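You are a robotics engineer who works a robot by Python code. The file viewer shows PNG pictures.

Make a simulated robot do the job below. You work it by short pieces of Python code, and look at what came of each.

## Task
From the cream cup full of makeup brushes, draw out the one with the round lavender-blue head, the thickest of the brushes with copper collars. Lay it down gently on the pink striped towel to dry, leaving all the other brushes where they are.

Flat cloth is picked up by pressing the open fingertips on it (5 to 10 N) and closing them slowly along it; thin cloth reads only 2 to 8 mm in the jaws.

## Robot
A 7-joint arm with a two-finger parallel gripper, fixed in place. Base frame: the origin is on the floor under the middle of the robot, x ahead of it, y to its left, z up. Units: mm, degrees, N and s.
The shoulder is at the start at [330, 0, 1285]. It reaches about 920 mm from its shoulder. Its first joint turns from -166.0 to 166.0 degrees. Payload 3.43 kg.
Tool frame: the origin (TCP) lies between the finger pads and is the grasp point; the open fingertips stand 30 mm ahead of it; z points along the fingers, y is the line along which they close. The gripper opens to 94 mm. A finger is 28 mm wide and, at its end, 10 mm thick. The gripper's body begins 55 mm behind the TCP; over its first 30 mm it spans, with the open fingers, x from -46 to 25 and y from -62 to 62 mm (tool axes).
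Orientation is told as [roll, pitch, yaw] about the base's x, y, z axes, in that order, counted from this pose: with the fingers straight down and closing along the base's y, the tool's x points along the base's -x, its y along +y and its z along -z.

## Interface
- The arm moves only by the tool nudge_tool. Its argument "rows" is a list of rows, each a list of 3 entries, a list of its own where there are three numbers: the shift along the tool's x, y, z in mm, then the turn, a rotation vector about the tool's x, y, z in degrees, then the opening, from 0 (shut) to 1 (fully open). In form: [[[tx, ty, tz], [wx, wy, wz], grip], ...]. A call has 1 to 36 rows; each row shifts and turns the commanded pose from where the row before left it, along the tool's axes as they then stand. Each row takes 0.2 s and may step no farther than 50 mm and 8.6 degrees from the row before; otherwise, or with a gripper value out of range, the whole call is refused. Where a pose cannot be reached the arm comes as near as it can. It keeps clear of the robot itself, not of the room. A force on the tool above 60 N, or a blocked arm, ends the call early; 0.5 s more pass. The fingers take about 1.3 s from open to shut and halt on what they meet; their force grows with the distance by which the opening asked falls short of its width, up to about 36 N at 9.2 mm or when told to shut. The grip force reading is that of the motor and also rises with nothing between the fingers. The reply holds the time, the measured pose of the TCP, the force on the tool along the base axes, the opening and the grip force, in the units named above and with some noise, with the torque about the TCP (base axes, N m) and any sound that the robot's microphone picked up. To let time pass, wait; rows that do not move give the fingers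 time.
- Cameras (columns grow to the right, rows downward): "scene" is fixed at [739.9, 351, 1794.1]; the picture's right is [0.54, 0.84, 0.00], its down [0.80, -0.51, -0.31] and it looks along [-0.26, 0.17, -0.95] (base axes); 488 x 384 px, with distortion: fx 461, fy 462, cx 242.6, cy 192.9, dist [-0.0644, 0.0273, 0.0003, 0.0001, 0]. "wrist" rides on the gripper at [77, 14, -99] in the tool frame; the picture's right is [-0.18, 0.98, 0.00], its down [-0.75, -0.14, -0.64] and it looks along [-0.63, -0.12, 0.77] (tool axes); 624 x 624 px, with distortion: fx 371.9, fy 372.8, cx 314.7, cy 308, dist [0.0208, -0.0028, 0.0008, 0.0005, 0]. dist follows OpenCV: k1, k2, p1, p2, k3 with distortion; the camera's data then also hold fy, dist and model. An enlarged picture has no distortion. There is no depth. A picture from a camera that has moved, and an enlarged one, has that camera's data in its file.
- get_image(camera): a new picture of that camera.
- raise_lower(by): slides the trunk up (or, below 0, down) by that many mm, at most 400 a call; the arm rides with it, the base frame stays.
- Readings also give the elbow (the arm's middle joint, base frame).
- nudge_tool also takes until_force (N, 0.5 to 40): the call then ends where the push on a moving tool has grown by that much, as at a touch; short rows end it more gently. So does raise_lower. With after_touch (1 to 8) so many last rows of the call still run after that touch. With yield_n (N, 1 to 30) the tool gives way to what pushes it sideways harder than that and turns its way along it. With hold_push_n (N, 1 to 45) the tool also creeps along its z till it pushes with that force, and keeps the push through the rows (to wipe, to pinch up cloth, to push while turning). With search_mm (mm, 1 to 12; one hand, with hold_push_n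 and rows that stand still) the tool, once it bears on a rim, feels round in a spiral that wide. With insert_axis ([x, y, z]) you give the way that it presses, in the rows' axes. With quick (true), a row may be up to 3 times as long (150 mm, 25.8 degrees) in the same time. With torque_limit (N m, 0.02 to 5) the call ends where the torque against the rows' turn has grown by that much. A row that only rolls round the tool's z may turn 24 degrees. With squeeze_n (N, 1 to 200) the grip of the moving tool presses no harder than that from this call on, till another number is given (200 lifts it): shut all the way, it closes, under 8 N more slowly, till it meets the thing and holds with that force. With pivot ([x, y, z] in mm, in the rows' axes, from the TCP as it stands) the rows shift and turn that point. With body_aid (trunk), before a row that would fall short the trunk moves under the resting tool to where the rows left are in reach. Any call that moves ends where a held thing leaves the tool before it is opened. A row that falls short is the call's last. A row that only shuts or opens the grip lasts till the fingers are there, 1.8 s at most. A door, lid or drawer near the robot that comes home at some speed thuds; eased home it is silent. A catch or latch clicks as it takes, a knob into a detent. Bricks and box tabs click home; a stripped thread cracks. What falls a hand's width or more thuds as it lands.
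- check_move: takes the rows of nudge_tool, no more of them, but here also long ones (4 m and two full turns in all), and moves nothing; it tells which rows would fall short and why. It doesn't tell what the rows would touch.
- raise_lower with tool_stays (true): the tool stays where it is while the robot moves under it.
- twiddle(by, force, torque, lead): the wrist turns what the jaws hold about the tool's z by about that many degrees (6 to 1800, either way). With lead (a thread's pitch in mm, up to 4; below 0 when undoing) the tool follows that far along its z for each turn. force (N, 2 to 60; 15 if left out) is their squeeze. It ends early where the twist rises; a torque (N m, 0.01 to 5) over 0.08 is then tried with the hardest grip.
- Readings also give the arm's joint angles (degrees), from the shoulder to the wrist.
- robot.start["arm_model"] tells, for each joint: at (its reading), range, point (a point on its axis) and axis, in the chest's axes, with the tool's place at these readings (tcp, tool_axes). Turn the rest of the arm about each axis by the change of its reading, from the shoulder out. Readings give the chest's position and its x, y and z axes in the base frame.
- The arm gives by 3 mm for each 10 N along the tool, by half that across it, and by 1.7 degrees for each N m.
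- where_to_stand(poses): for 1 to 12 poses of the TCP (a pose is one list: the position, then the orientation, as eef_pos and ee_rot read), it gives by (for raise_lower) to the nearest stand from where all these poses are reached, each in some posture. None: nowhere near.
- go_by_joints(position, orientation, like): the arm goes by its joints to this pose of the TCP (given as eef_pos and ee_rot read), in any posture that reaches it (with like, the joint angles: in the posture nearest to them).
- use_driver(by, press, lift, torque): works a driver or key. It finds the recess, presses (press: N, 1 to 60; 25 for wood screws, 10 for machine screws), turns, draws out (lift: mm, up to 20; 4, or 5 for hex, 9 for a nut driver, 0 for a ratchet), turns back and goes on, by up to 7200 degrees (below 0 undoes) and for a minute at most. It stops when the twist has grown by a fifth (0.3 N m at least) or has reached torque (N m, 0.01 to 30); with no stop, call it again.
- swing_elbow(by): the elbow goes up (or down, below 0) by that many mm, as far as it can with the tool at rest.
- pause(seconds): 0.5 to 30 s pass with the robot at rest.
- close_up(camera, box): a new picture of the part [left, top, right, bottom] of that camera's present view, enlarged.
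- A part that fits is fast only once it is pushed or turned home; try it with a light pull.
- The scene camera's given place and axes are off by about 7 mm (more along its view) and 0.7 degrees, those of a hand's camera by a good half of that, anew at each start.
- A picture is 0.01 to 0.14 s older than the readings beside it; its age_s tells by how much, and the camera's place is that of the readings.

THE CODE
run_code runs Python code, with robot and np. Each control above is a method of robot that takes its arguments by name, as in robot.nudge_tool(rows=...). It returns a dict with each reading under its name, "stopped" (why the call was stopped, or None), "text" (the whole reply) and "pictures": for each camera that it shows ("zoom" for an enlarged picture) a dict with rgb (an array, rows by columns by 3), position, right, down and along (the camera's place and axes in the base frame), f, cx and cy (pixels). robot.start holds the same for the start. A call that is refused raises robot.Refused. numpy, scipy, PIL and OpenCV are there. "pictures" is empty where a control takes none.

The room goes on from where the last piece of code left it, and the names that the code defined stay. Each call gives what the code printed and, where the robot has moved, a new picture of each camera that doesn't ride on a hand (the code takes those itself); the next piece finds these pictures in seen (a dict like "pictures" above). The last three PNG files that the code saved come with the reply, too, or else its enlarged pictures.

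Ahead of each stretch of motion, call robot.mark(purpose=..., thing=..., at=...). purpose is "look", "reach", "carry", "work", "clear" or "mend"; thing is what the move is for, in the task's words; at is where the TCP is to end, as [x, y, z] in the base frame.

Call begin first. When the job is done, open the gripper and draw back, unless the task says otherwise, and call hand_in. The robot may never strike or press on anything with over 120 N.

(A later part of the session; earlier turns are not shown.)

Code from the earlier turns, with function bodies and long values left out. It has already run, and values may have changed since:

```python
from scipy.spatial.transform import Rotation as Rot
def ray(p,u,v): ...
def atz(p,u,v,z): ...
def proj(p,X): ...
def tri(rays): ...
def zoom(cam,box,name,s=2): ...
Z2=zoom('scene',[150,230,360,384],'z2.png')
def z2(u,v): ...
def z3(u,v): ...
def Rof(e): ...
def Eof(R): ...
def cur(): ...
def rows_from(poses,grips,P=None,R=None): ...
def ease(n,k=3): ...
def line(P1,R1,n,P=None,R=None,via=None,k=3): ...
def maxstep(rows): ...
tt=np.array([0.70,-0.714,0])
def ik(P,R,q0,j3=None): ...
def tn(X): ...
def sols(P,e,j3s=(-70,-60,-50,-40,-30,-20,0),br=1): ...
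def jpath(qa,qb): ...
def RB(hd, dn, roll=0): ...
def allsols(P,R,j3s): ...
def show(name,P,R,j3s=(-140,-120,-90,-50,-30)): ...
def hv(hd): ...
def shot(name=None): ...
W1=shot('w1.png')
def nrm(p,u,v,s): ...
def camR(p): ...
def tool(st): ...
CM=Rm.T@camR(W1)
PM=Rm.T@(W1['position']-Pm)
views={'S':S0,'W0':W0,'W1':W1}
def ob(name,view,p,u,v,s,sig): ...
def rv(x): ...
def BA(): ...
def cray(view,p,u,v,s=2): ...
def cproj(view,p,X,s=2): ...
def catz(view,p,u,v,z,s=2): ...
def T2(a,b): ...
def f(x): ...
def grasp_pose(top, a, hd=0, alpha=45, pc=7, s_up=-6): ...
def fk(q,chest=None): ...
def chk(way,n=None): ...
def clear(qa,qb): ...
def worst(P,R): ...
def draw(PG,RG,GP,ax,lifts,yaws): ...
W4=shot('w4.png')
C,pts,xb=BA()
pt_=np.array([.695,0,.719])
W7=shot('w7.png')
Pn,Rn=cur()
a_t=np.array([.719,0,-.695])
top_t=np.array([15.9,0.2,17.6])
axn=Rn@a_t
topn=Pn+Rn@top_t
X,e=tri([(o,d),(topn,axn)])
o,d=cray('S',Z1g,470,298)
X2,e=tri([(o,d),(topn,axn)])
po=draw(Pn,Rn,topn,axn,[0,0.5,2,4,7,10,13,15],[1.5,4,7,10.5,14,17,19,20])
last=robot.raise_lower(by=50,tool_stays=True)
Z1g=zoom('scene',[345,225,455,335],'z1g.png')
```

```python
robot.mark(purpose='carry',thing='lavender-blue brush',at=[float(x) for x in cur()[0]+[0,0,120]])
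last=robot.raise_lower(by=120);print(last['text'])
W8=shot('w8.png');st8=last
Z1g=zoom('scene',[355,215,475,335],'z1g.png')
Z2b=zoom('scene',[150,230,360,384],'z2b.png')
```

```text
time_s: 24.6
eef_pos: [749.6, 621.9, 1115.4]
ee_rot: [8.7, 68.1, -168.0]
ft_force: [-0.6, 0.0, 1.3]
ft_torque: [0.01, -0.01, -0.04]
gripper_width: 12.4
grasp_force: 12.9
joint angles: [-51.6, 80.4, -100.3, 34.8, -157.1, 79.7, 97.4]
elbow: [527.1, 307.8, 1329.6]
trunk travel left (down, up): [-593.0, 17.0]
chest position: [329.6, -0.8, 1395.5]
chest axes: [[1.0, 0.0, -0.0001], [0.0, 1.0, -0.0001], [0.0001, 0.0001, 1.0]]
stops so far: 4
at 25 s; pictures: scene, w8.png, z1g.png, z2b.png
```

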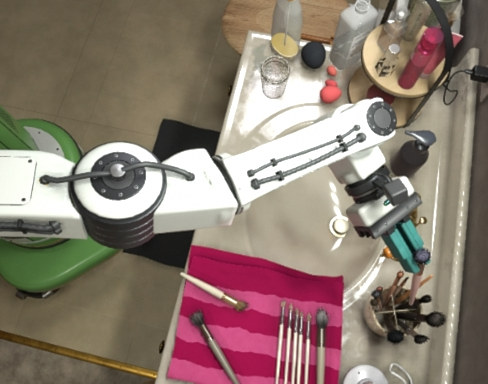

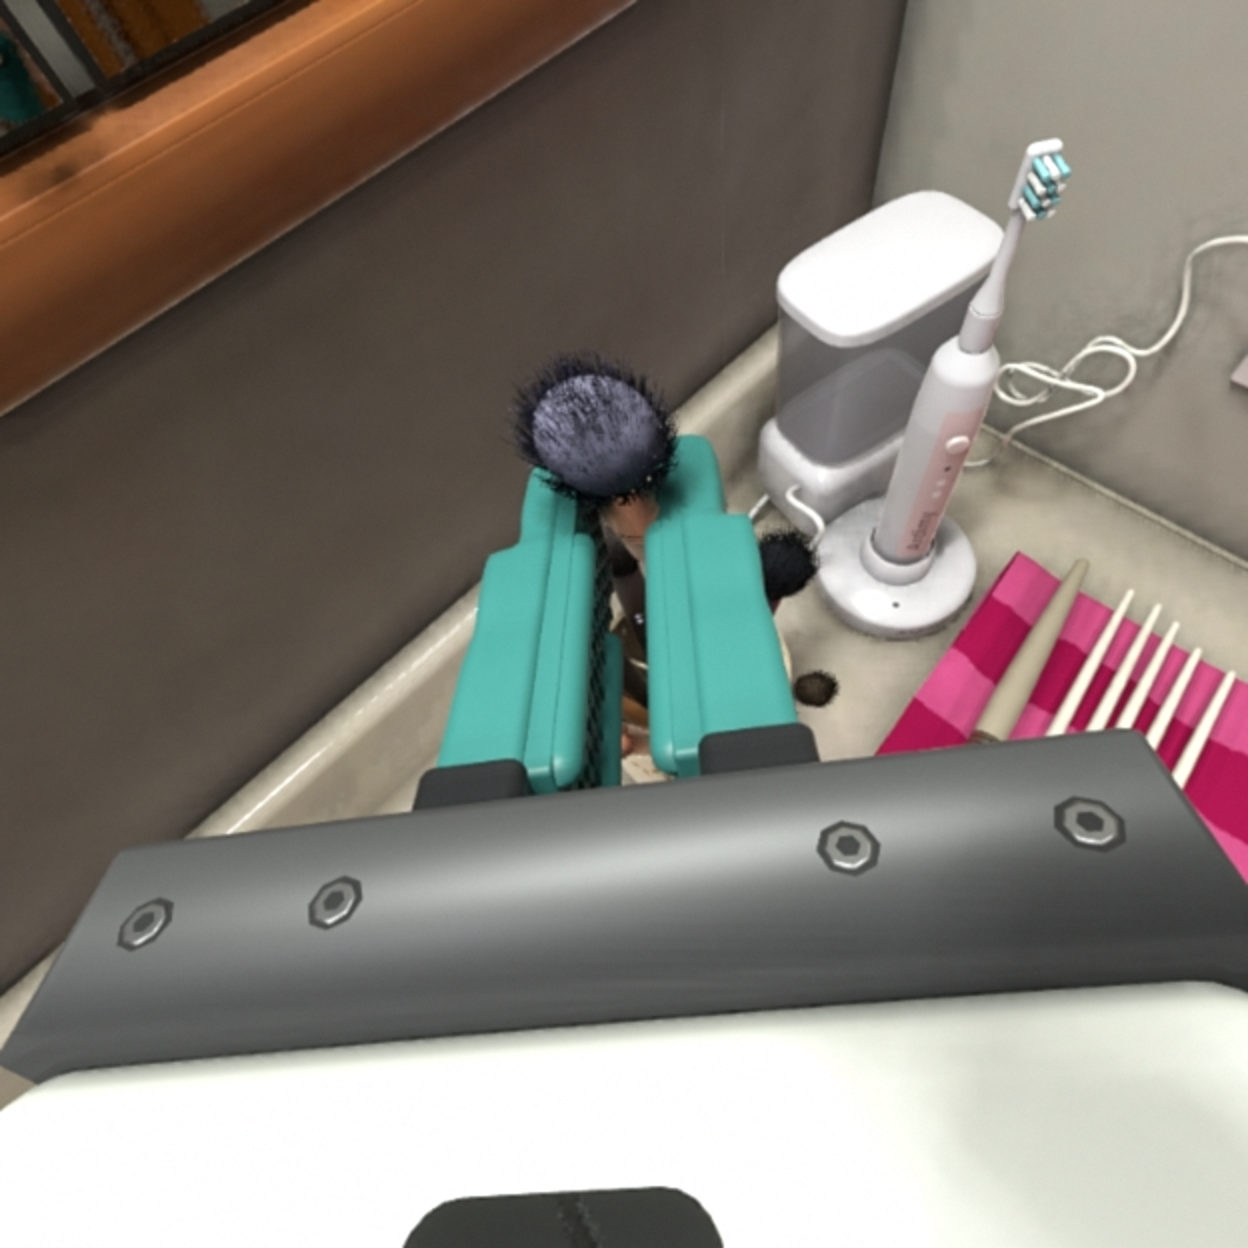

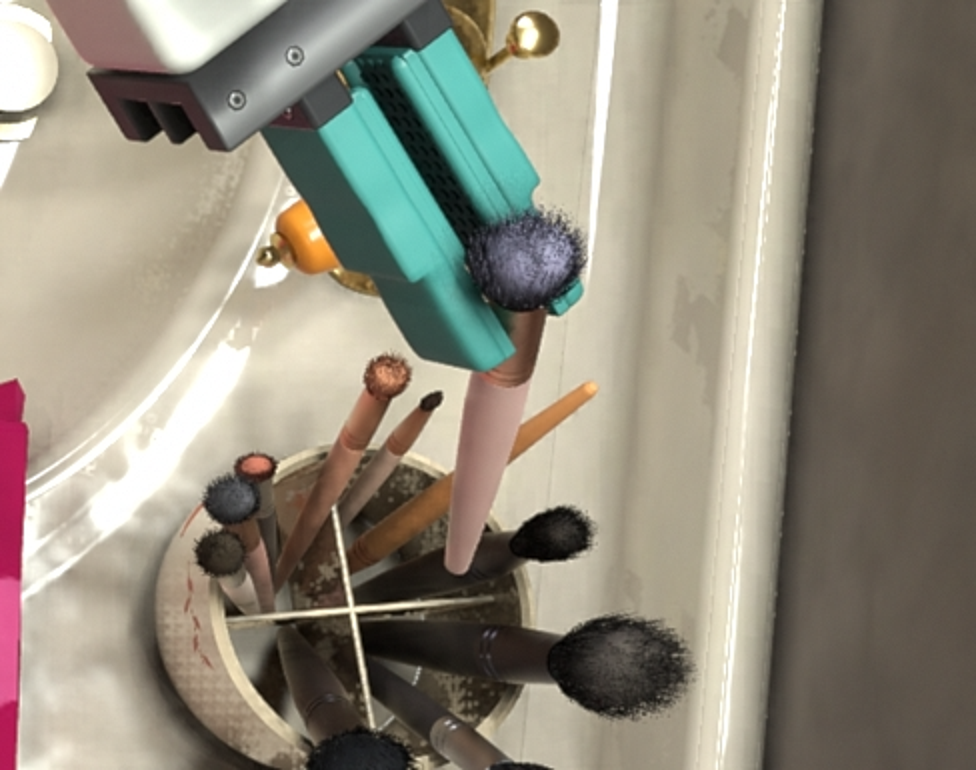

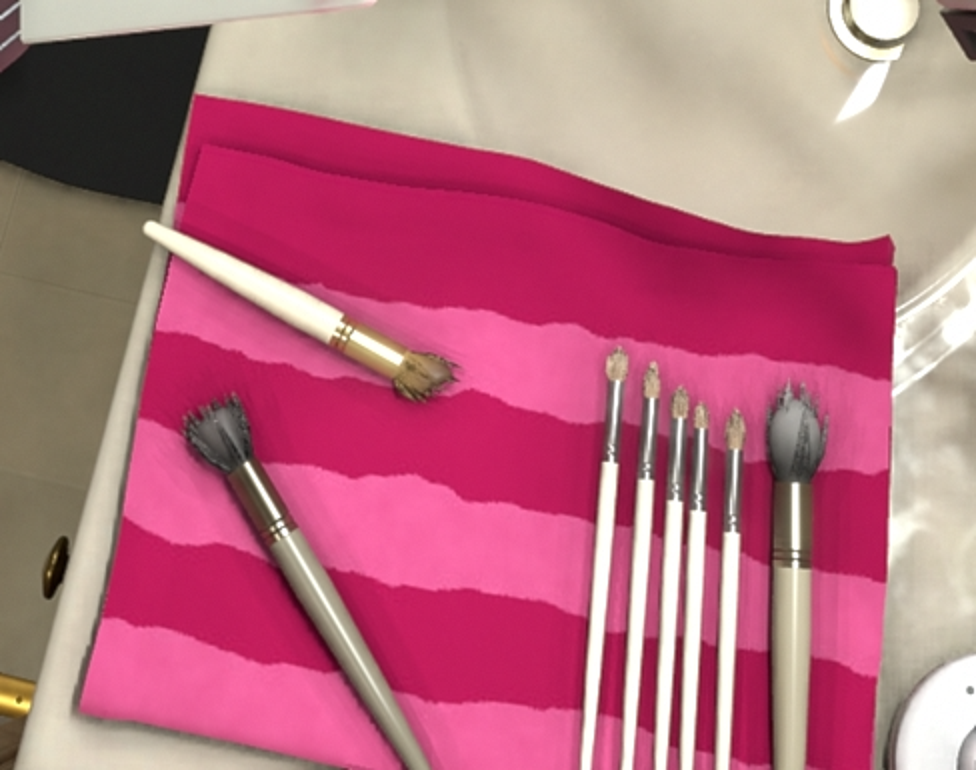

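```python
CH=np.array(last['chest position'],float)
Pn,Rn=cur();axn=Rn@a_t;topn=Pn+Rn@top_t
X,e=tri([cray('S',Z1g,457,566),(topn,axn)]);print('tip',X,e,(topn-X)@axn)
zt=810
H=catz('S',Z2b,532,385,zt+10);E=catz('S',Z2b,514,755,zt+4);print('head',H,'end',E,np.linalg.norm(H-E),tn(H),tn(E))
for n,uv in dict(gold=(458,372),thin=(612,400),thinE=(587,765),greyE=(425,765),edge=(330,768),edge0=(80,712)).items(): print(n,catz('S',Z2b,*uv,zt+4))
def place_pose(H,ah,tilt=2.3):
    ah=np.array([ah[0],ah[1],0.]);ah/=np.linalg.norm(ah);t=np.radians(tilt)
    a=ah*np.cos(t)+np.array([0,0,np.sin(t)]);p=ah*np.sin(t)-np.array([0,0,np.cos(t)])
    R=np.array([a,np.cross(p,a),p]).T@np.array([a_t,np.cross(pt_,a_t),pt_]).T
    U,_,V=np.linalg.svd(R);R=U@V
    return H-R@(top_t+16.7*a_t),R
PD,RD=place_pose(H,H-E);print('place',PD,Eof(RD),RD[:,2]*100,'rot',Rot.from_matrix(Rn.T@RD).as_rotvec(degrees=True))
end_t=top_t-158*a_t
def carry(PT,via,n=30,delay=0.1):
    rvv=Rot.from_matrix(Rn.T@RD).as_rotvec();out=[]
    for s in ease(n,4):
        X=(1-s)**2*Pn+2*s*(1-s)*np.array(via)+s*s*PT
        u=np.clip((s-delay)/(1-delay),0,1);u=u*u*(3-2*u)*.5+u*.5
        out.append((X,Rn@Rot.from_rotvec(rvv*u).as_matrix()))
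    return out
PT=PD+[0,0,165];po=carry(PT,[660,560,1105],32,0.05)
print(maxstep(rows_from(po,[0]*32)))
for P,R in po[3::4]:
    e=P+R@end_t
    print(P,'end',e,'toothbrush %.0f'%np.hypot(e[0]-925,e[1]-490),[(q.round(),round(fk(q)[2][3]@tt)) for q in allsols(P,R,(-115,))],worst(P,R))
print(robot.check_move(rows=rows_from(po,[0]*32))['text'])
```

```text
tip [831.4 619.8 980.5] [0.3, 0.3] 155.16821781638012
head [694.2 412.5 820. ] end [819.7 321.9 814. ] 154.90553610752264 [191.4 784.4 820. ] [343.9 810.6 814. ]
gold [671.2 387.6 814. ]
thin [718.7 439.9 814. ]
thinE [839.7 346.3 814. ]
greyE [802.6 287.3 814. ]
edge [781.9 252.1 814. ]
edge0 [705.  171.9 814. ]
place [713.2 398.5 804. ] [ -0.   46.3 -35.8] [-58.6  42.3 -69.1] rot [118.9  -5.8 -74.5]
(np.float64(14.097510369862796), np.float64(6.502507180505471))
[ 736.6  611.7 1113. ] end [818.9 611.5 975.2] toothbrush 161 [(array([ -50.,   85., -115.,   43., -145.,   80.,  104.]), 159)] 183.13170149057137
[ 717.3  590.1 1104.9] end [794.3 604.6 964.7] toothbrush 174 [(array([ -38.,   89., -115.,   68., -151.,   77.,  104.]), 237)] 247.76594900349036
[ 703.7  564.6 1091.7] end [767.4 595.5 947.6] toothbrush 190 [(array([ -25.,   90., -115.,   87., -159.,   64.,   96.]), 320)] 333.27402110768935
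[ 695.7  535.1 1073.6] end [737.9 577.  924.4] toothbrush 206 [(array([ -13.,   90., -115.,   93., -161.,   38.,   79.]), 396)] 428.1423647231127
[ 693.4  501.7 1050.5] end [710.9 544.  896.6] toothbrush 221 [(array([  -1.,   79., -115.,   80.,  -80.,   12.,  -30.]), 457)] 459.08319034750514
[ 696.8  464.3 1022.4] end [693.5 497.4 865.3] toothbrush 232 [(array([   2.,   73., -115.,   71.,  -42.,   34.,  -87.]), 460)] 458.1970395075856
[705.8 423.  989.3] end [689.7 443.4 830.8] toothbrush 240 [(array([  -2.,   70., -115.,   56.,  -38.,   57., -106.]), 438)] 437.5163921759732
[713.2 398.5 969. ] end [693.3 413.2 810.3] toothbrush 244 [(array([  -4.,   68., -115.,   47.,  -38.,   67., -114.]), 425)] 425.8288770089115
would fall short: row 28, 29, 30 (row 28: joint 3, 5 at its end (1 is at the shoulder); short by 7.0 mm and 2.0 degrees; another posture of the arm reaches the last pose; with body_aid the robot looks for a place from which the rows are in reach)
at 25 s; pictures: scene
```

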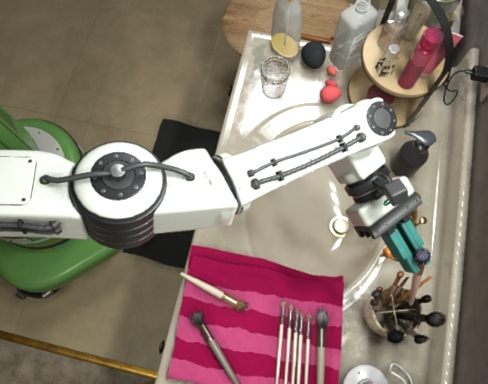

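```python
def wcam(p):
    Rt=camR(p)@CM.T;Pt=np.array(p['position'])-Rt@PM
    return Pt+Rt@(PM+xb[6:9]),Rt@CM@rv(xb[9:12])
C['W7']=wcam(W7);C['W8']=wcam(W8)
X,e=tri([cray('W8',W8,1018,553),cray('W7',W7,1110,404),cray('W4',W4,1155,277),cray('W1',W1,1235,403)]);print('far corner',X,e,tn(X))
for uv in ((1130,600),(1247,683)): print(tn(catz('W8',W8,*uv,X[2])))
print(tn(catz('S',Z2b,330,768,805)),tn(catz('S',Z2b,82,710,805)))
def place_pose(H,ah,tilt=2.3):
    ah=np.array([ah[0],ah[1],0.]);ah/=np.linalg.norm(ah);t=np.radians(tilt)
    a=ah*np.cos(t)+np.array([0,0,np.sin(t)]);p=ah*np.sin(t)-np.array([0,0,np.cos(t)])
    R=np.array([a,np.cross(p,a),p]).T@np.array([a_t,np.cross(pt_,a_t),pt_])
    U,_,V=np.linalg.svd(R);R=U@V
    return H-R@(top_t+16.7*a_t),R
ah=H-E
H=catz('S',Z2b,536,362,zt+10)
PD,RD=place_pose(H,ah);print('place',PD,Eof(RD),RD[:,2]*100,'end',PD+RD@end_t,tn(PD+RD@end_t),'rot',Rot.from_matrix(Rn.T@RD).as_rotvec(degrees=True))
PT=PD+[0,0,150];po=carry(PT,[660,570,1100],32,0.05)
print(maxstep(rows_from(po,[0]*32)))
def report(po):
  for P,R in po[3::4]:
    e=P+R@end_t
    print(P,'end',e,'toothbrush %.0f'%np.hypot(e[0]-925,e[1]-490),[(q.round(),round(fk(q)[2][3]@tt)) for q in allsols(P,R,(-115,))],worst(P,R))
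report(po)
print(robot.check_move(rows=rows_from(po,[0]*32))['text'])
```

```text
far corner [940.1 421.4 814.5] [2.4, 1.1, 1.1, 1.2] [357.2 966.2 814.5]
[369.9 905.9 814.5]
[362.1 838.2 814.5]
[368.3 734.5 805. ] [370.8 623.  805. ]
place [700.2 409.5 843. ] [  0.  -41.7 -35.8] [ 54.  -39.  -74.6] end [828.2 317.4 813. ] [353.1 813.5 813. ] rot [  35.8  -41.8 -144.9]
(np.float64(12.787568798929792), np.float64(7.177698296278547))
[ 736.5  613.2 1112.5] end [817.8 608.1 974.1] toothbrush 159 [(array([ -52.,   85., -115.,   39., -143.,   79.,  101.]), 150)] 172.8438776161403
[ 716.7  594.1 1104.3] end [790.  567.2 964. ] toothbrush 156 [(array([ -45.,   88., -115.,   54., -140.,   81.,   89.]), 191)] 217.74840307166062
[ 702.   570.6 1092.5] end [770.7 513.1 959.3] toothbrush 156 [(array([ -40.,   90., -115.,   62., -133.,   79.,   67.]), 225)] 253.1758269656596
[ 692.4  542.9 1077.1] end [765.6 455.4 964.1] toothbrush 163 [(array([ -37.,   91., -115.,   65., -124.,   78.,   38.]), 248)] 281.1677925578123
[ 688.1  510.8 1058.1] end [775.5 405.5 974.2] toothbrush 172 [(array([ -35.,   89., -115.,   64., -116.,   80.,    8.]), 260)] 288.51816311971083
[ 688.8  474.4 1035.4] end [794.9 367.5 979.7] toothbrush 179 [(array([ -34.,   87., -115.,   62., -113.,   86.,  -18.]), 266)] 291.6093592722109
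[ 694.8  433.7 1009.1] end [816.8 335.9 972.8] toothbrush 188 [(array([ -32.,   83., -115.,   62., -115.,   91.,  -37.]), 277)] 301.42328505444436
[700.2 409.5 993. ] end [828.2 317.4 963. ] toothbrush 198 [(array([ -30.,   81., -115.,   63., -118.,   93.,  -44.]), 289)] 312.1104596792934
every row is in reach
at 25 s; pictures: scene
```

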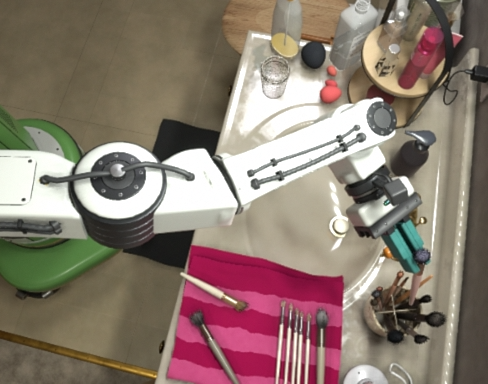

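```python
H=catz('S',Z2b,537,348,zt+10)
PD,RD=place_pose(H,ah);print('place',PD,'end',tn(PD+RD@(top_t-155*a_t)))
PT=PD+[0,0,115]
def carry(n,c1,c2,delay):
    rvv=Rot.from_matrix(Rn.T@RD).as_rotvec();out=[]
    for s in ease(n,4):
        X=(1-s)**3*Pn+3*s*(1-s)**2*np.array(c1)+3*s*s*(1-s)*np.array(c2)+s**3*PT
        u=np.clip((s-delay)/(1-delay),0,1);u=(u*u/(2*.2) if u<.2 else u-.1)/.9
        out.append((X,Rn@Rot.from_rotvec(rvv*u).as_matrix()))
    return out
po=carry(34,[640,625,1105],[640,520,1020],0.13)
print(maxstep(rows_from(po,[0]*34)))
heads={k:pts[k] for k in ('olive','grey','red','brown','dark')}
def segd(A,Bq,X):
    t=np.clip((X-A)@(Bq-A)/((Bq-A)@(Bq-A)),0,1);return np.linalg.norm(A+t*(Bq-A)-X)
for i,(P,R) in enumerate(po):
    e=P+R@end_t;h=P+R@top_t
    if i%2: print(i,P,'end',e,'near',min((round(segd(h,e,X)),k) for k,X in heads.items()),[(q[:5].round(),round(fk(q)[2][3]@tt)) for q in allsols(P,R,(-103,))])
print(robot.check_move(rows=rows_from(po,[0]*34))['text'])
```

```text
place [695.3 413.3 843. ] end [344.  812.1 813.1]
(np.float64(13.028015587492401), np.float64(6.511248881398949))
1 [ 743.2  622.  1114.7] end [825.9 619.6 977.1] near (57, 'red') [(array([ -52.,   81., -103.,   35., -155.]), 145)]
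3 [ 727.5  620.9 1112. ] end [810.2 618.6 974.4] near (45, 'red') [(array([ -52.,   81., -103.,   38., -155.]), 147)]
5 [ 710.3  617.3 1107.1] end [793.  614.9 969.4] near (32, 'red') [(array([ -51.,   81., -103.,   42., -155.]), 151)]
7 [ 695.8  611.2 1100.6] end [776.7 605.3 962. ] near (23, 'red') [(array([ -50.,   80., -103.,   47., -155.]), 161)]
9 [ 683.8  602.9 1092.6] end [760.7 587.4 952.6] near (27, 'grey') [(array([ -47.,   80., -103.,   53., -154.]), 177)]
11 [ 674.2  592.5 1083.4] end [746.5 561.5 943.4] near (49, 'grey') [(array([ -44.,   81., -103.,   59., -152.]), 198)]
13 [ 667.1  580.3 1073.1] end [736.4 532.7 936.4] near (73, 'olive') [(array([ -41.,   81., -103.,   64., -148.]), 216)]
15 [ 662.2  566.3 1061.9] end [730.9 502.8 931.5] near (92, 'olive') [(array([ -39.,   81., -103.,   66., -145.]), 232)]
17 [ 659.5  550.9 1050. ] end [729.9 472.9 928.6] near (107, 'olive') [(array([ -36.,   80., -103.,   68., -141.]), 246)]
19 [ 658.9  534.1 1037.5] end [733.3 443.9 927.3] near (119, 'olive') [(array([ -35.,   80., -103.,   69., -137.]), 258)]
21 [ 660.4  516.1 1024.5] end [740.6 416.6 927.4] near (129, 'olive') [(array([ -33.,   79., -103.,   69., -134.]), 268)]
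23 [ 663.7  497.2 1011.3] end [751.6 391.6 928.2] near (137, 'olive') [(array([ -32.,   78., -103.,   68., -132.]), 275)]
25 [668.8 477.5 998. ] end [765.7 369.5 929.3] near (146, 'olive') [(array([ -31.,   76., -103.,   66., -130.]), 281)]
27 [675.7 457.1 984.8] end [782.4 350.5 930. ] near (157, 'olive') [(array([ -30.,   75., -103.,   64., -130.]), 284)]
29 [684.2 436.4 971.8] end [801.1 334.7 929.8] near (171, 'olive') [(array([ -30.,   73., -103.,   62., -130.]), 286)]
31 [692.1 419.6 961.7] end [817.1 324.5 928.7] near (184, 'olive') [(array([ -29.,   71., -103.,   60., -132.]), 287)]
33 [695.3 413.3 958. ] end [823.2 321.1 928. ] near (190, 'olive') [(array([ -29.,   71., -103.,   59., -132.]), 287)]
every row is in reach
at 25 s; pictures: scene
```

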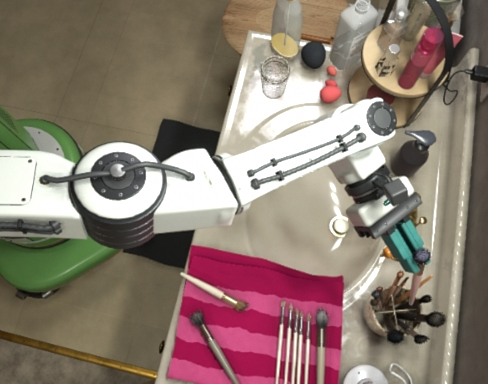

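```python
po=carry(34,[630,628,1122],[635,525,1020],0.16)
near=min(segd(P+R@top_t,P+R@end_t,X) for P,R in po for X in heads.values())
j2=max(allsols(P,R,(-103,))[0][1] for P,R in po[2:16:2]);rows=rows_from(po,[0]*34)
t=robot.check_move(rows=rows)['text'];print(near,j2,maxstep(rows),t)
assert near>28 and j2<83.6 and t.startswith('every')
robot.mark(purpose='carry',thing='lavender-blue brush to the pink striped towel',at=[float(x) for x in PD])
last=robot.nudge_tool(rows=rows);print(last['text']);print(tn(np.array(last['elbow'])))
W9=shot('w9.png');st9=last
Z2c=zoom('scene',[150,230,360,384],'z2c.png')
```

```text
30.915841908454812 81.23933133752834 (np.float64(13.623163191992505), np.float64(6.743793484306066)) every row is in reach
time_s: 31.9
eef_pos: [695.4, 412.2, 957.9]
ee_rot: [0.0, -41.5, -35.8]
ft_force: [-0.5, 0.4, -0.8]
ft_torque: [0.02, 0.03, 0.01]
gripper_width: 12.4
grasp_force: 12.4
joint angles: [-35.1, 81.1, -124.7, 57.2, -109.9, 85.3, -41.6]
elbow: [607.7, 234.9, 1318.4]
joints allow a turn about the tool's z of: [220.0, -130.0]
trunk travel left (down, up): [-593.0, 17.0]
chest position: [329.7, -0.9, 1395.7]
chest axes: [[1.0, 0.0, -0.0002], [0.0, 1.0, -0.0001], [0.0002, 0.0001, 1.0]]
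stops so far: 4
[ 257.7  598.3 1318.4]
at 32 s; pictures: scene, w9.png, z2c.png
```

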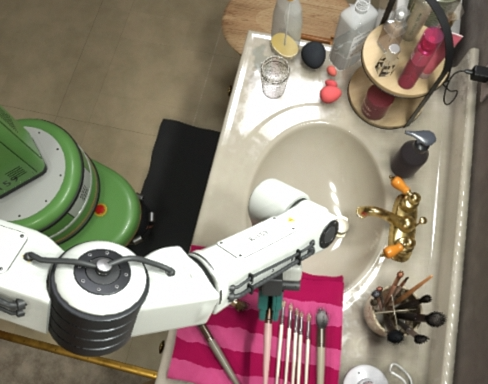

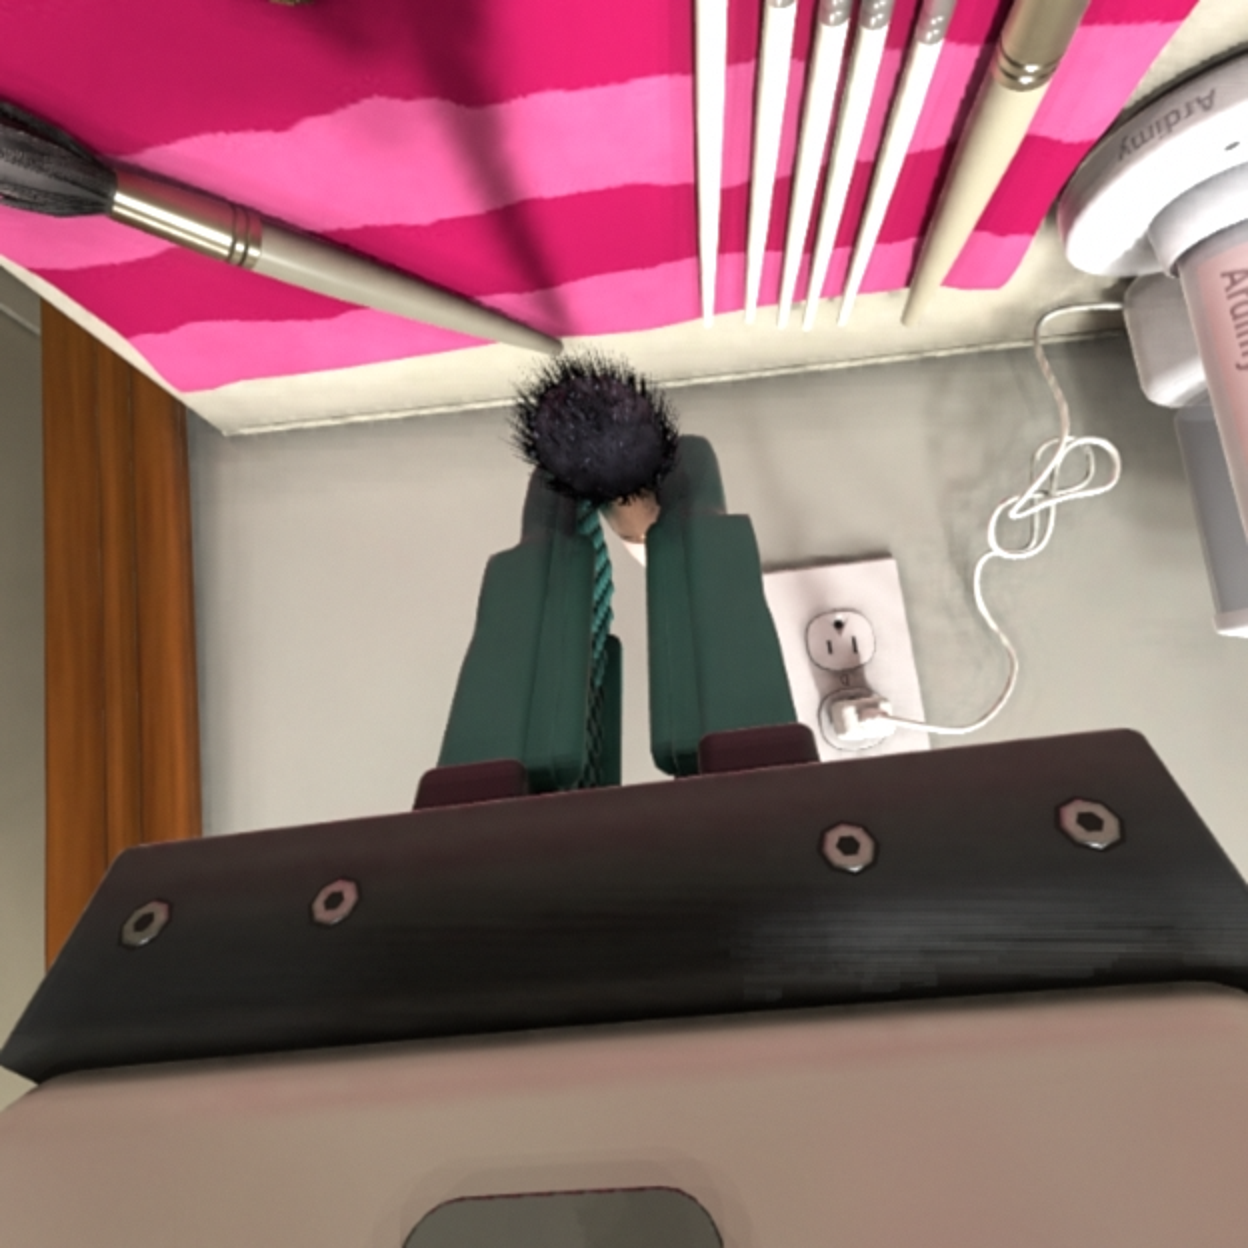

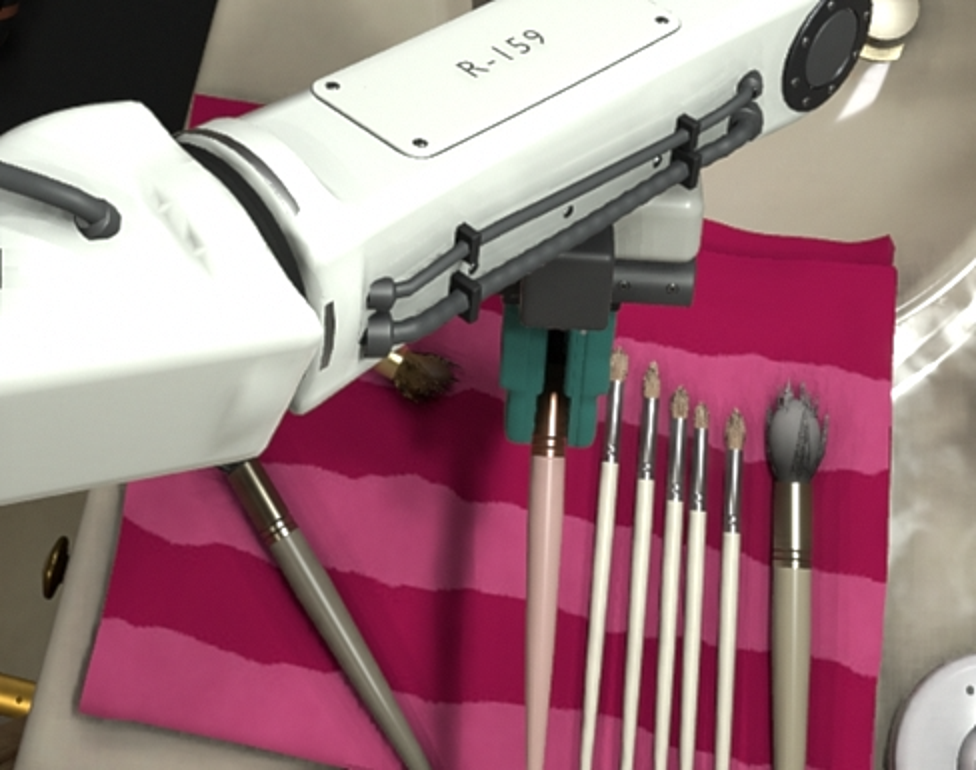

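```python
views['W9']=W9
for n,a,b,s in [('gcol',(284,537),(260,242),3),('ghead',(242,466),(113,192),3),('bump',(412,474),(372,97),5),('corner',(82,710),(180,391),3),('stripe',(102,618),(128,338),4),('beige',(792,566),(1020,80),4)]:
    ob(n,'S',Z2,*a,2,s);ob(n,'W9',W9,*b,2,s)
ob('dot','W9',W9,1233,146,2,2)
import io,contextlib
with contextlib.redirect_stdout(io.StringIO()) as f_: C,pts,xb=BA()
print('\n'.join(l for l in f_.getvalue().splitlines() if l.split()[0] in ('cost','scene','gcol','ghead','bump','corner','stripe','beige','b1','b1b','dot')))
Pn,Rn=cur();axn=Rn@a_t;topn=Pn+Rn@top_t;print('top',topn,'axis',axn*100)
for uv in ((548,455),(536,760)):
    print('brush',tri([cray('S',Z2c,*uv),(topn,axn)]))
zt=pts['bump'][2]
print('grey end',tn(catz('W9',W9,560,346,zt+3)),'thin end',tn(catz('W9',W9,708,328,zt+2)),'edge',tn(catz('W9',W9,620,330,zt)))
print('my end',tn(topn-155*axn),'my head',tn(topn+16.7*axn),'gold tip',tn(catz('S',Z2,458,372,zt+8)),'thin',tn(pts['b1']),tn(pts['b1b']))
```

```text
cost 43.9 n 118 max 2.8
scene [-9.8 -4.5  7.6] [-2. -7. -2.] wrist [-0.6 -1.3  4. ] [-1. -0.  2.] grip [ 21.8  21.5  39.2 -63.3  11.7  29.5]
b1 [711.8 444.5 815.8] [0.9 0.8 5.4]
b1b [740.2 422.3 813.8] [1.  0.9 4.4]
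beige [818.7 463.4 820.7] [2.  1.  2.1]
bump [696.9 344.6 808.6] [1.6 2.1 2.9]
corner [702.3 169.8 812.9] [1.4 2.2 2.3]
dot [901.3 500.3 822.6] [1.4 0.6 1.3]
gcol [690.9 282.9 816. ] [1.2 1.8 2.1]
ghead [654.2 282.1 816.7] [1.1 1.8 2. ]
stripe [676.4 196.5 810.6] [1.4 2.4 2.6]
top [695.3 412.5 934.2] axis [-81.   58.4   4.4]
brush (array([723.1, 393.4, 932.7]), [0.8, 0.8])
brush (array([814.1, 328.2, 927.8]), [1.1, 1.1])
grey end [367.4 778.9 811.6] thin end [367.2 843.1 810.6] edge [364.9 805.  808.6]
my end [344.8 811.5 927.3] my head [175.8 782.4 934.9] gold tip [193.9 748.8 816.6] thin [180.9 819.4 815.8] [216.6 824.1 813.8]
at 32 s; pictures: none, as the robot has not moved
```

```python
robot.mark(purpose='carry',thing='lavender-blue brush onto the pink striped towel',at=[float(x) for x in cur()[0]-[0,0,115]])
last=robot.raise_lower(by=-96);print(last['eef_pos'],last['ft_force'],last['stopped'])
assert last['stopped'] is None
Pn,Rn=cur();dn=Rn.T@np.array([0,0,-1.])
steps=[4,4,3,2,2,1.5,1.5,1.5,1.5,1.5,1.5]
last=robot.nudge_tool(rows=[[[float(x) for x in dn*s],[0,0,0],0] for s in steps],until_force=2.0);print(last['text'])
W10=shot('w10.png');st10=last
Z2d=zoom('scene',[200,270,330,384],'z2d.png')
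```

```text
[695.4, 412.2, 861.8] [0.0, -0.6, -0.1] None
time_s: 36.5
eef_pos: [696.2, 413.5, 841.2]
ee_rot: [0.0, -41.7, -35.8]
ft_force: [-0.6, -0.2, 2.7]
ft_torque: [-0.01, -0.06, -0.02]
gripper_width: 12.4
grasp_force: 12.2
joint angles: [-36.5, 78.2, -124.7, 53.1, -111.1, 83.9, -42.3]
elbow: [601.1, 235.7, 1201.2]
joints allow a turn about the tool's z of: [220.0, -130.0]
trunk travel left (down, up): [-496.0, 114.0]
chest position: [330.6, 0.8, 1300.5]
chest axes: [[1.0, 0.0, -0.0001], [0.0, 1.0, -0.0001], [0.0001, 0.0001, 1.0]]
stops so far: 4
stopped in row 11: the force on the tool changed by as much as was asked; the commanded pose now lies on the row's line, as far along as the tool got
at 36 s; pictures: scene, w10.png, z2d.png
```

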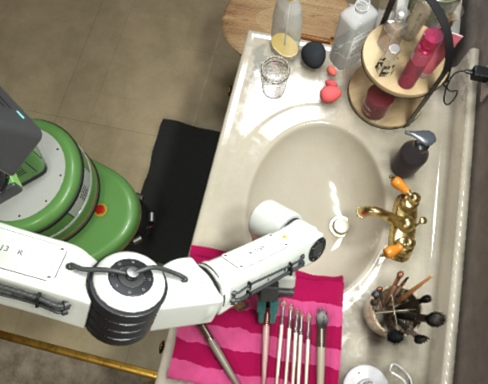

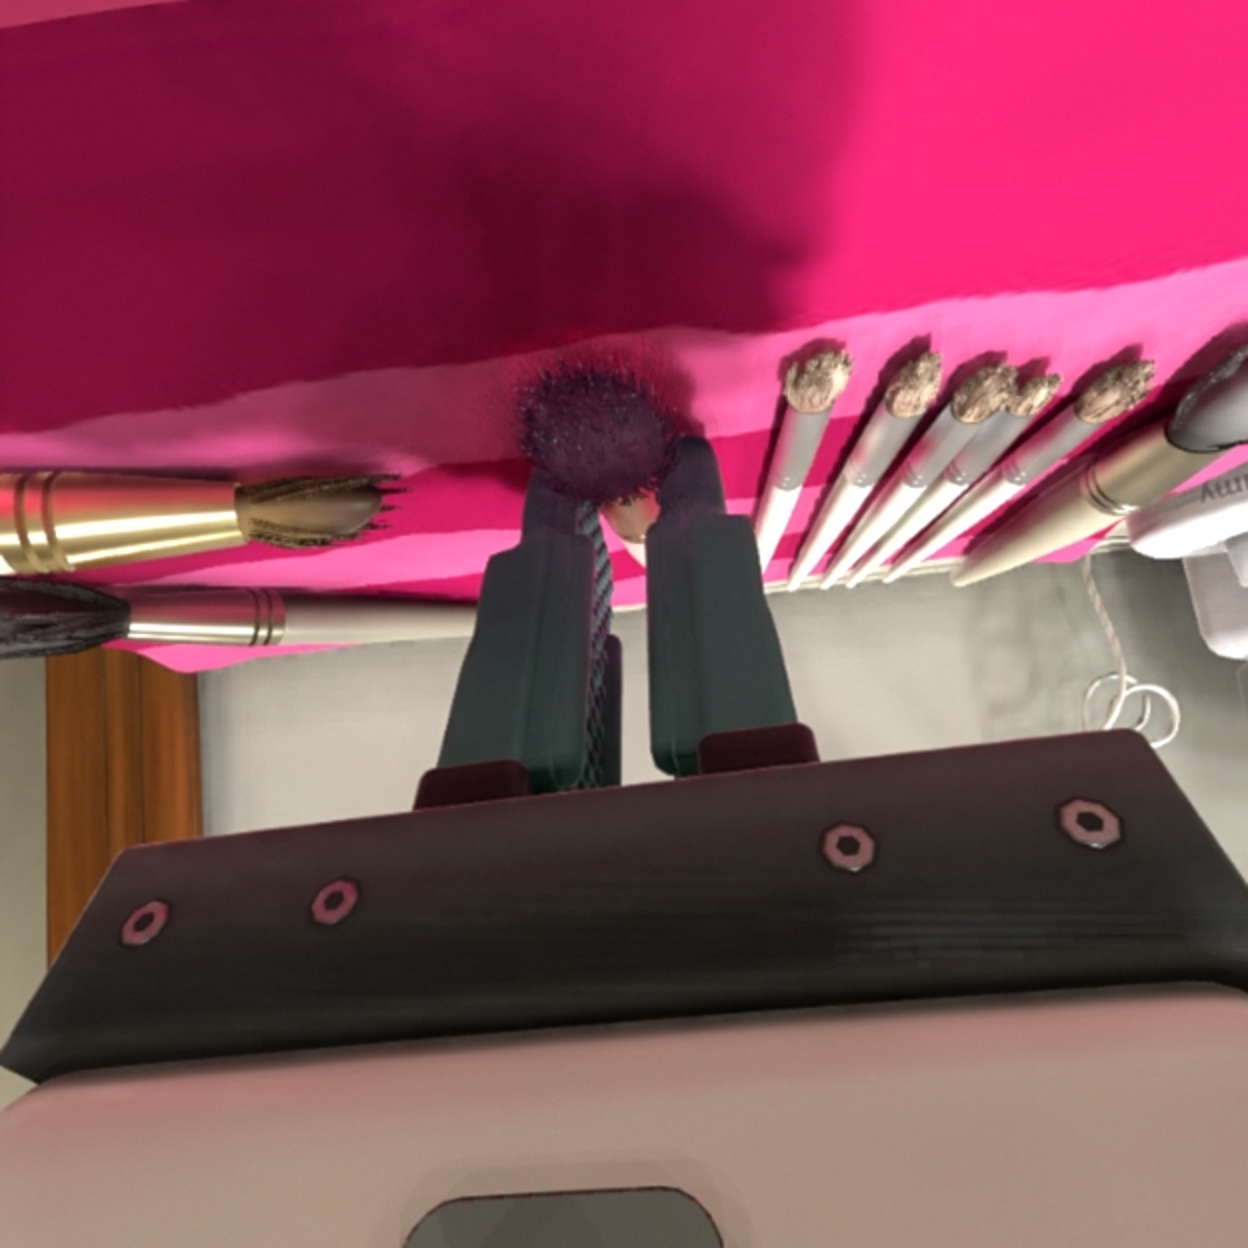

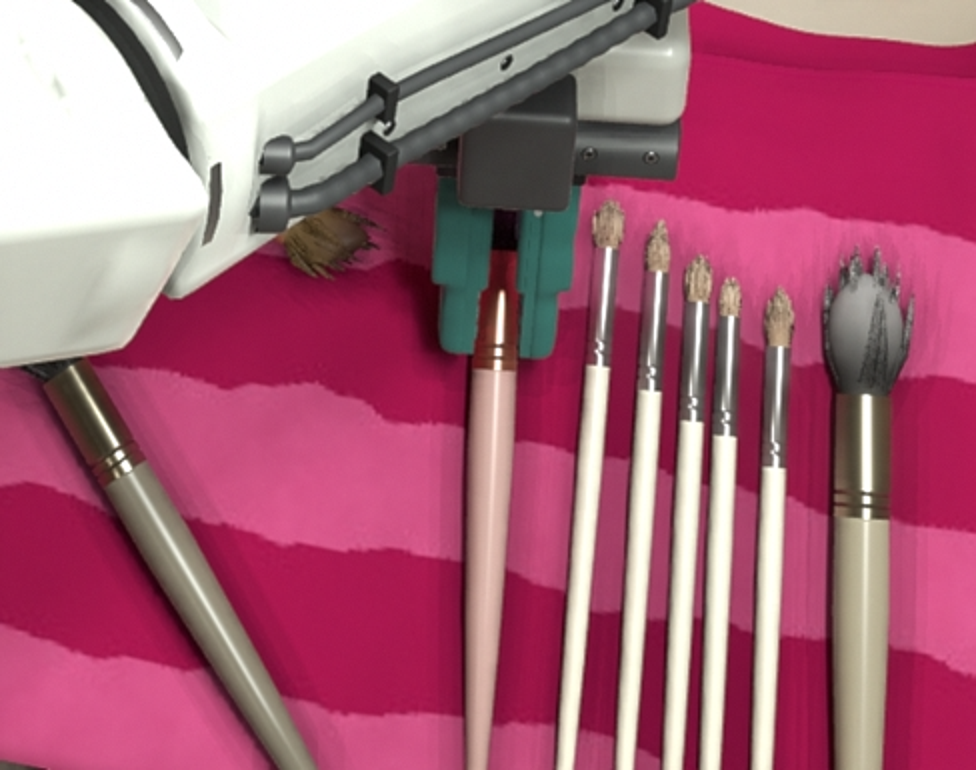

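```python
Pn,Rn=cur();ahn=np.array([*(Rn@a_t)[:2],0]);ahn/=np.linalg.norm(ahn);up=np.array([0,0,1.])
way=[(0.3,0,.16),(0.7,0,.2),(1,0,.25),(1,0,.28),(1,0,.28),(5,0,.28),(13,2,.28),(23,7,.28),(32,16,.28),(39,29,.45),(44,44,.7),(47,58,1),(49,68,1),(50,72,1)]
po=[(Pn+up*h+ahn*b,Rn) for h,b,g in way];rows=rows_from(po,[g for h,b,g in way])
CH=np.array(last['chest position'],float)
print(allsols(*po[-1],(-125,)),worst(*po[-1]),worst(*po[8]))
t=robot.check_move(rows=rows)['text'];print(t);assert t.startswith('every')
robot.mark(purpose='clear',thing='lavender-blue brush',at=[float(x) for x in po[-1][0]+up*70])
last=robot.nudge_tool(rows=rows);print(last['text'])
if last['stopped'] is None:
    last=robot.raise_lower(by=70);print(last['text'])
W11=shot('w11.png')
Z2e=zoom('scene',[150,230,360,384],'z2e.png')
Z1h=zoom('scene',[350,255,460,365],'z1h.png')
```

```text
[array([ -43. ,   83.7, -125. ,   56.1, -103.9,   88.8,  -38.7])] 251.99365051648954 289.6097955763222
every row is in reach
time_s: 39.8
eef_pos: [634.7, 457.0, 892.5]
ee_rot: [0.1, -41.7, -35.8]
ft_force: [1.0, 0.1, -0.6]
ft_torque: [-0.01, 0.0, 0.0]
gripper_width: 93.7
grasp_force: 0.1
joint angles: [-41.8, 82.4, -121.5, 56.9, -107.3, 91.0, -38.7]
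elbow: [580.0, 268.6, 1232.3]
joints allow a turn about the tool's z of: [230.0, -130.0]
trunk travel left (down, up): [-496.0, 114.0]
chest position: [330.6, 0.8, 1300.5]
chest axes: [[1.0, 0.0, -0.0001], [0.0, 1.0, -0.0002], [0.0001, 0.0002, 1.0]]
stops so far: 4
time_s: 41.3
eef_pos: [636.7, 454.3, 961.6]
ee_rot: [0.1, -41.7, -35.8]
ft_force: [0.2, 0.7, -0.6]
ft_torque: [-0.03, 0.04, 0.02]
gripper_width: 93.7
grasp_force: 0.1
joint angles: [-41.7, 82.7, -121.6, 57.2, -107.1, 91.0, -38.7]
elbow: [577.9, 269.0, 1299.7]
trunk travel left (down, up): [-566.0, 44.0]
chest position: [329.2, -0.1, 1368.3]
chest axes: [[1.0, 0.0, -0.0001], [0.0, 1.0, -0.0001], [0.0001, 0.0001, 1.0]]
stops so far: 4
at 41 s; pictures: scene, w11.png, z2e.png, z1h.png
```

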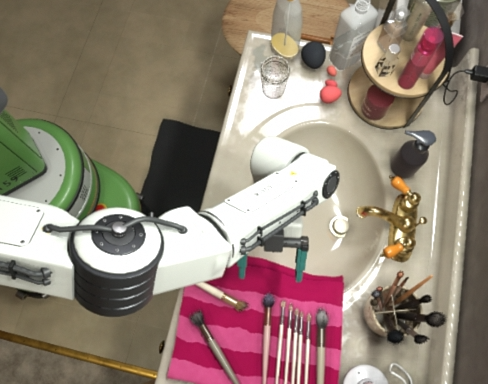

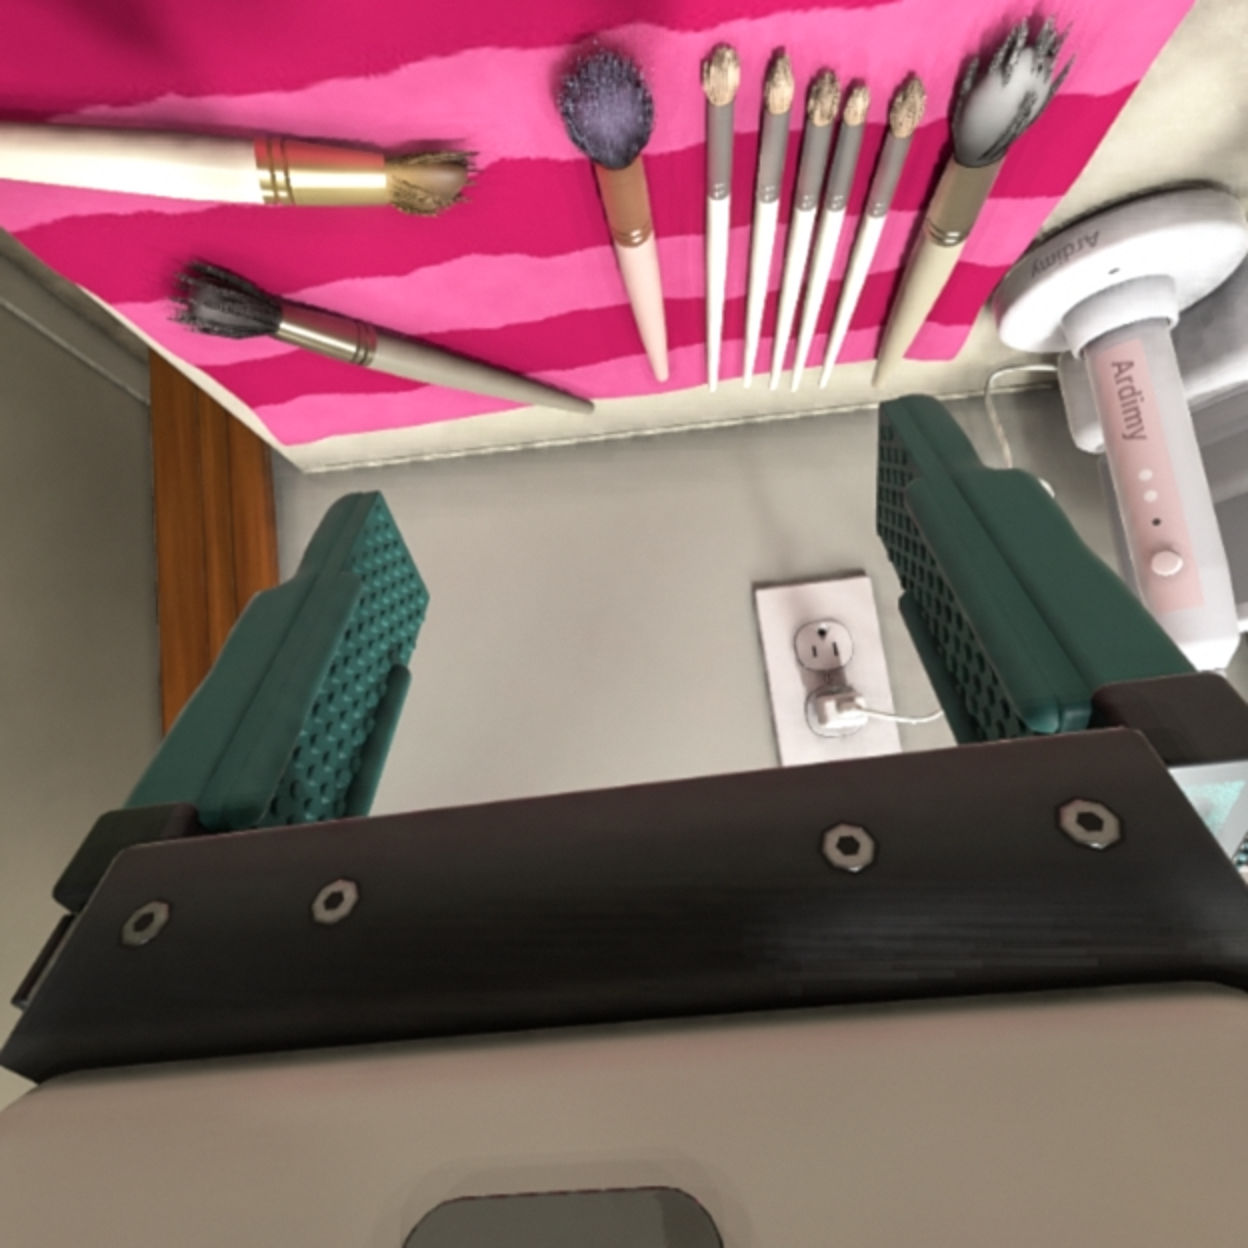

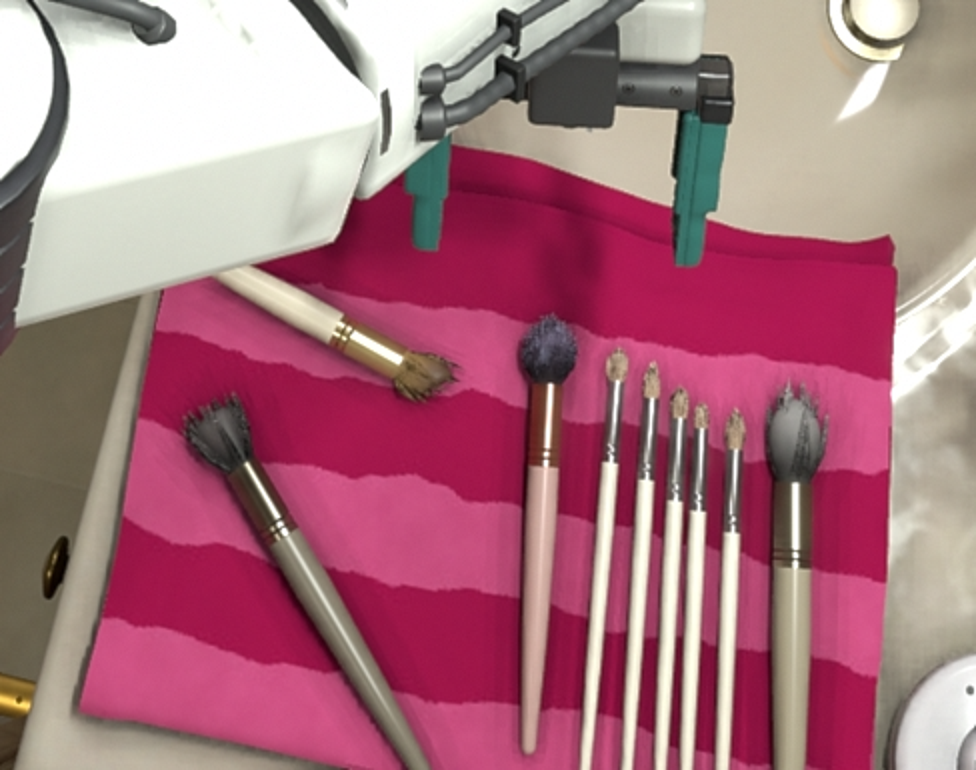

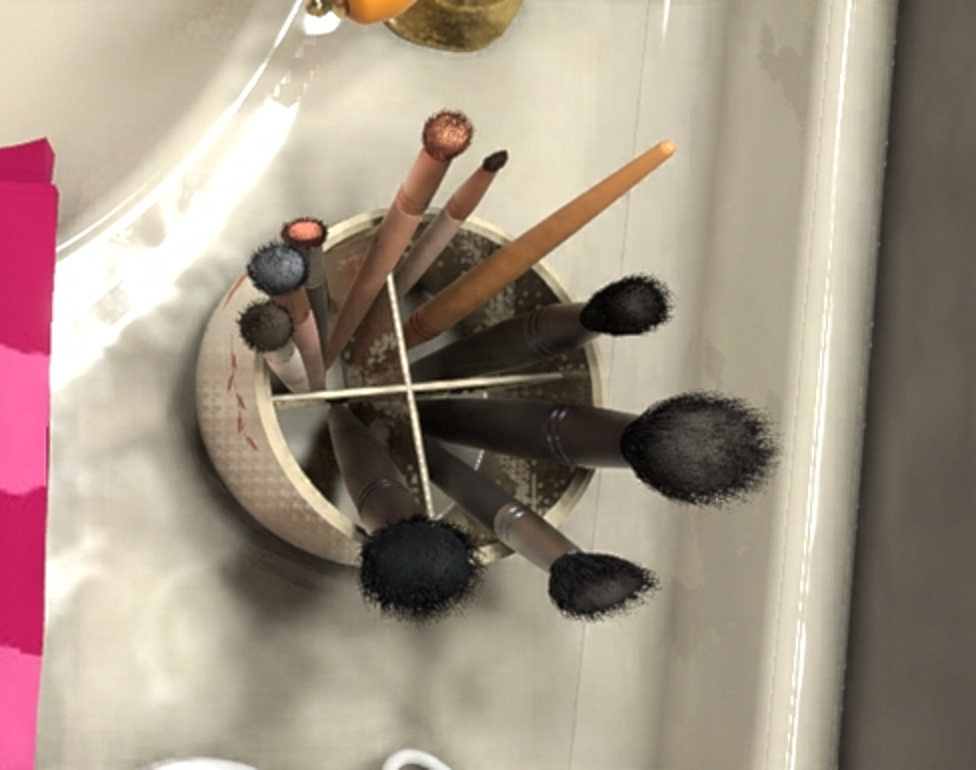

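```python
import time
time.sleep(2)
Z2f=zoom('scene',[150,230,360,384],'z2f.png')
def headc(p):
    a=p['rgb'].astype(int)[140:215,240:300];m=(a[...,0]<110)&(a[...,2]>a[...,0]);ys,xs=np.nonzero(m);return xs.mean()+240,ys.mean()+140
print(headc(Z2e),headc(Z2f))
```

```text
(np.float64(274.47156398104266), np.float64(173.7559241706161)) (np.float64(274.3682983682984), np.float64(173.82983682983684))
at 41 s; pictures: z2f.png
```

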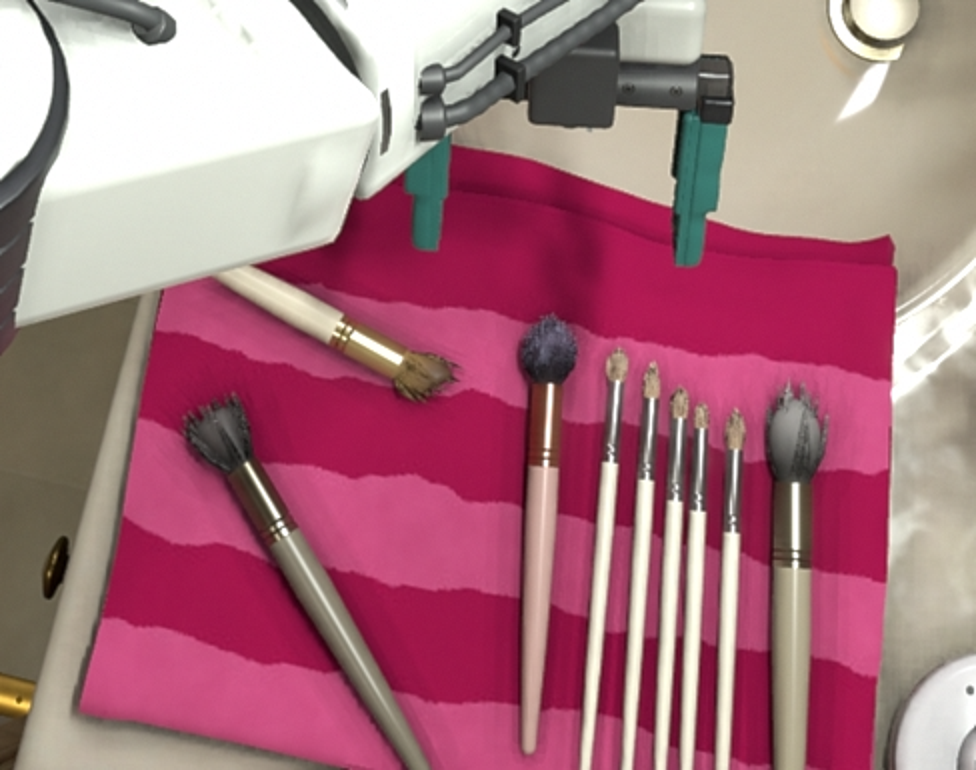

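Request:
hand_in()

```text
Handed in.
```

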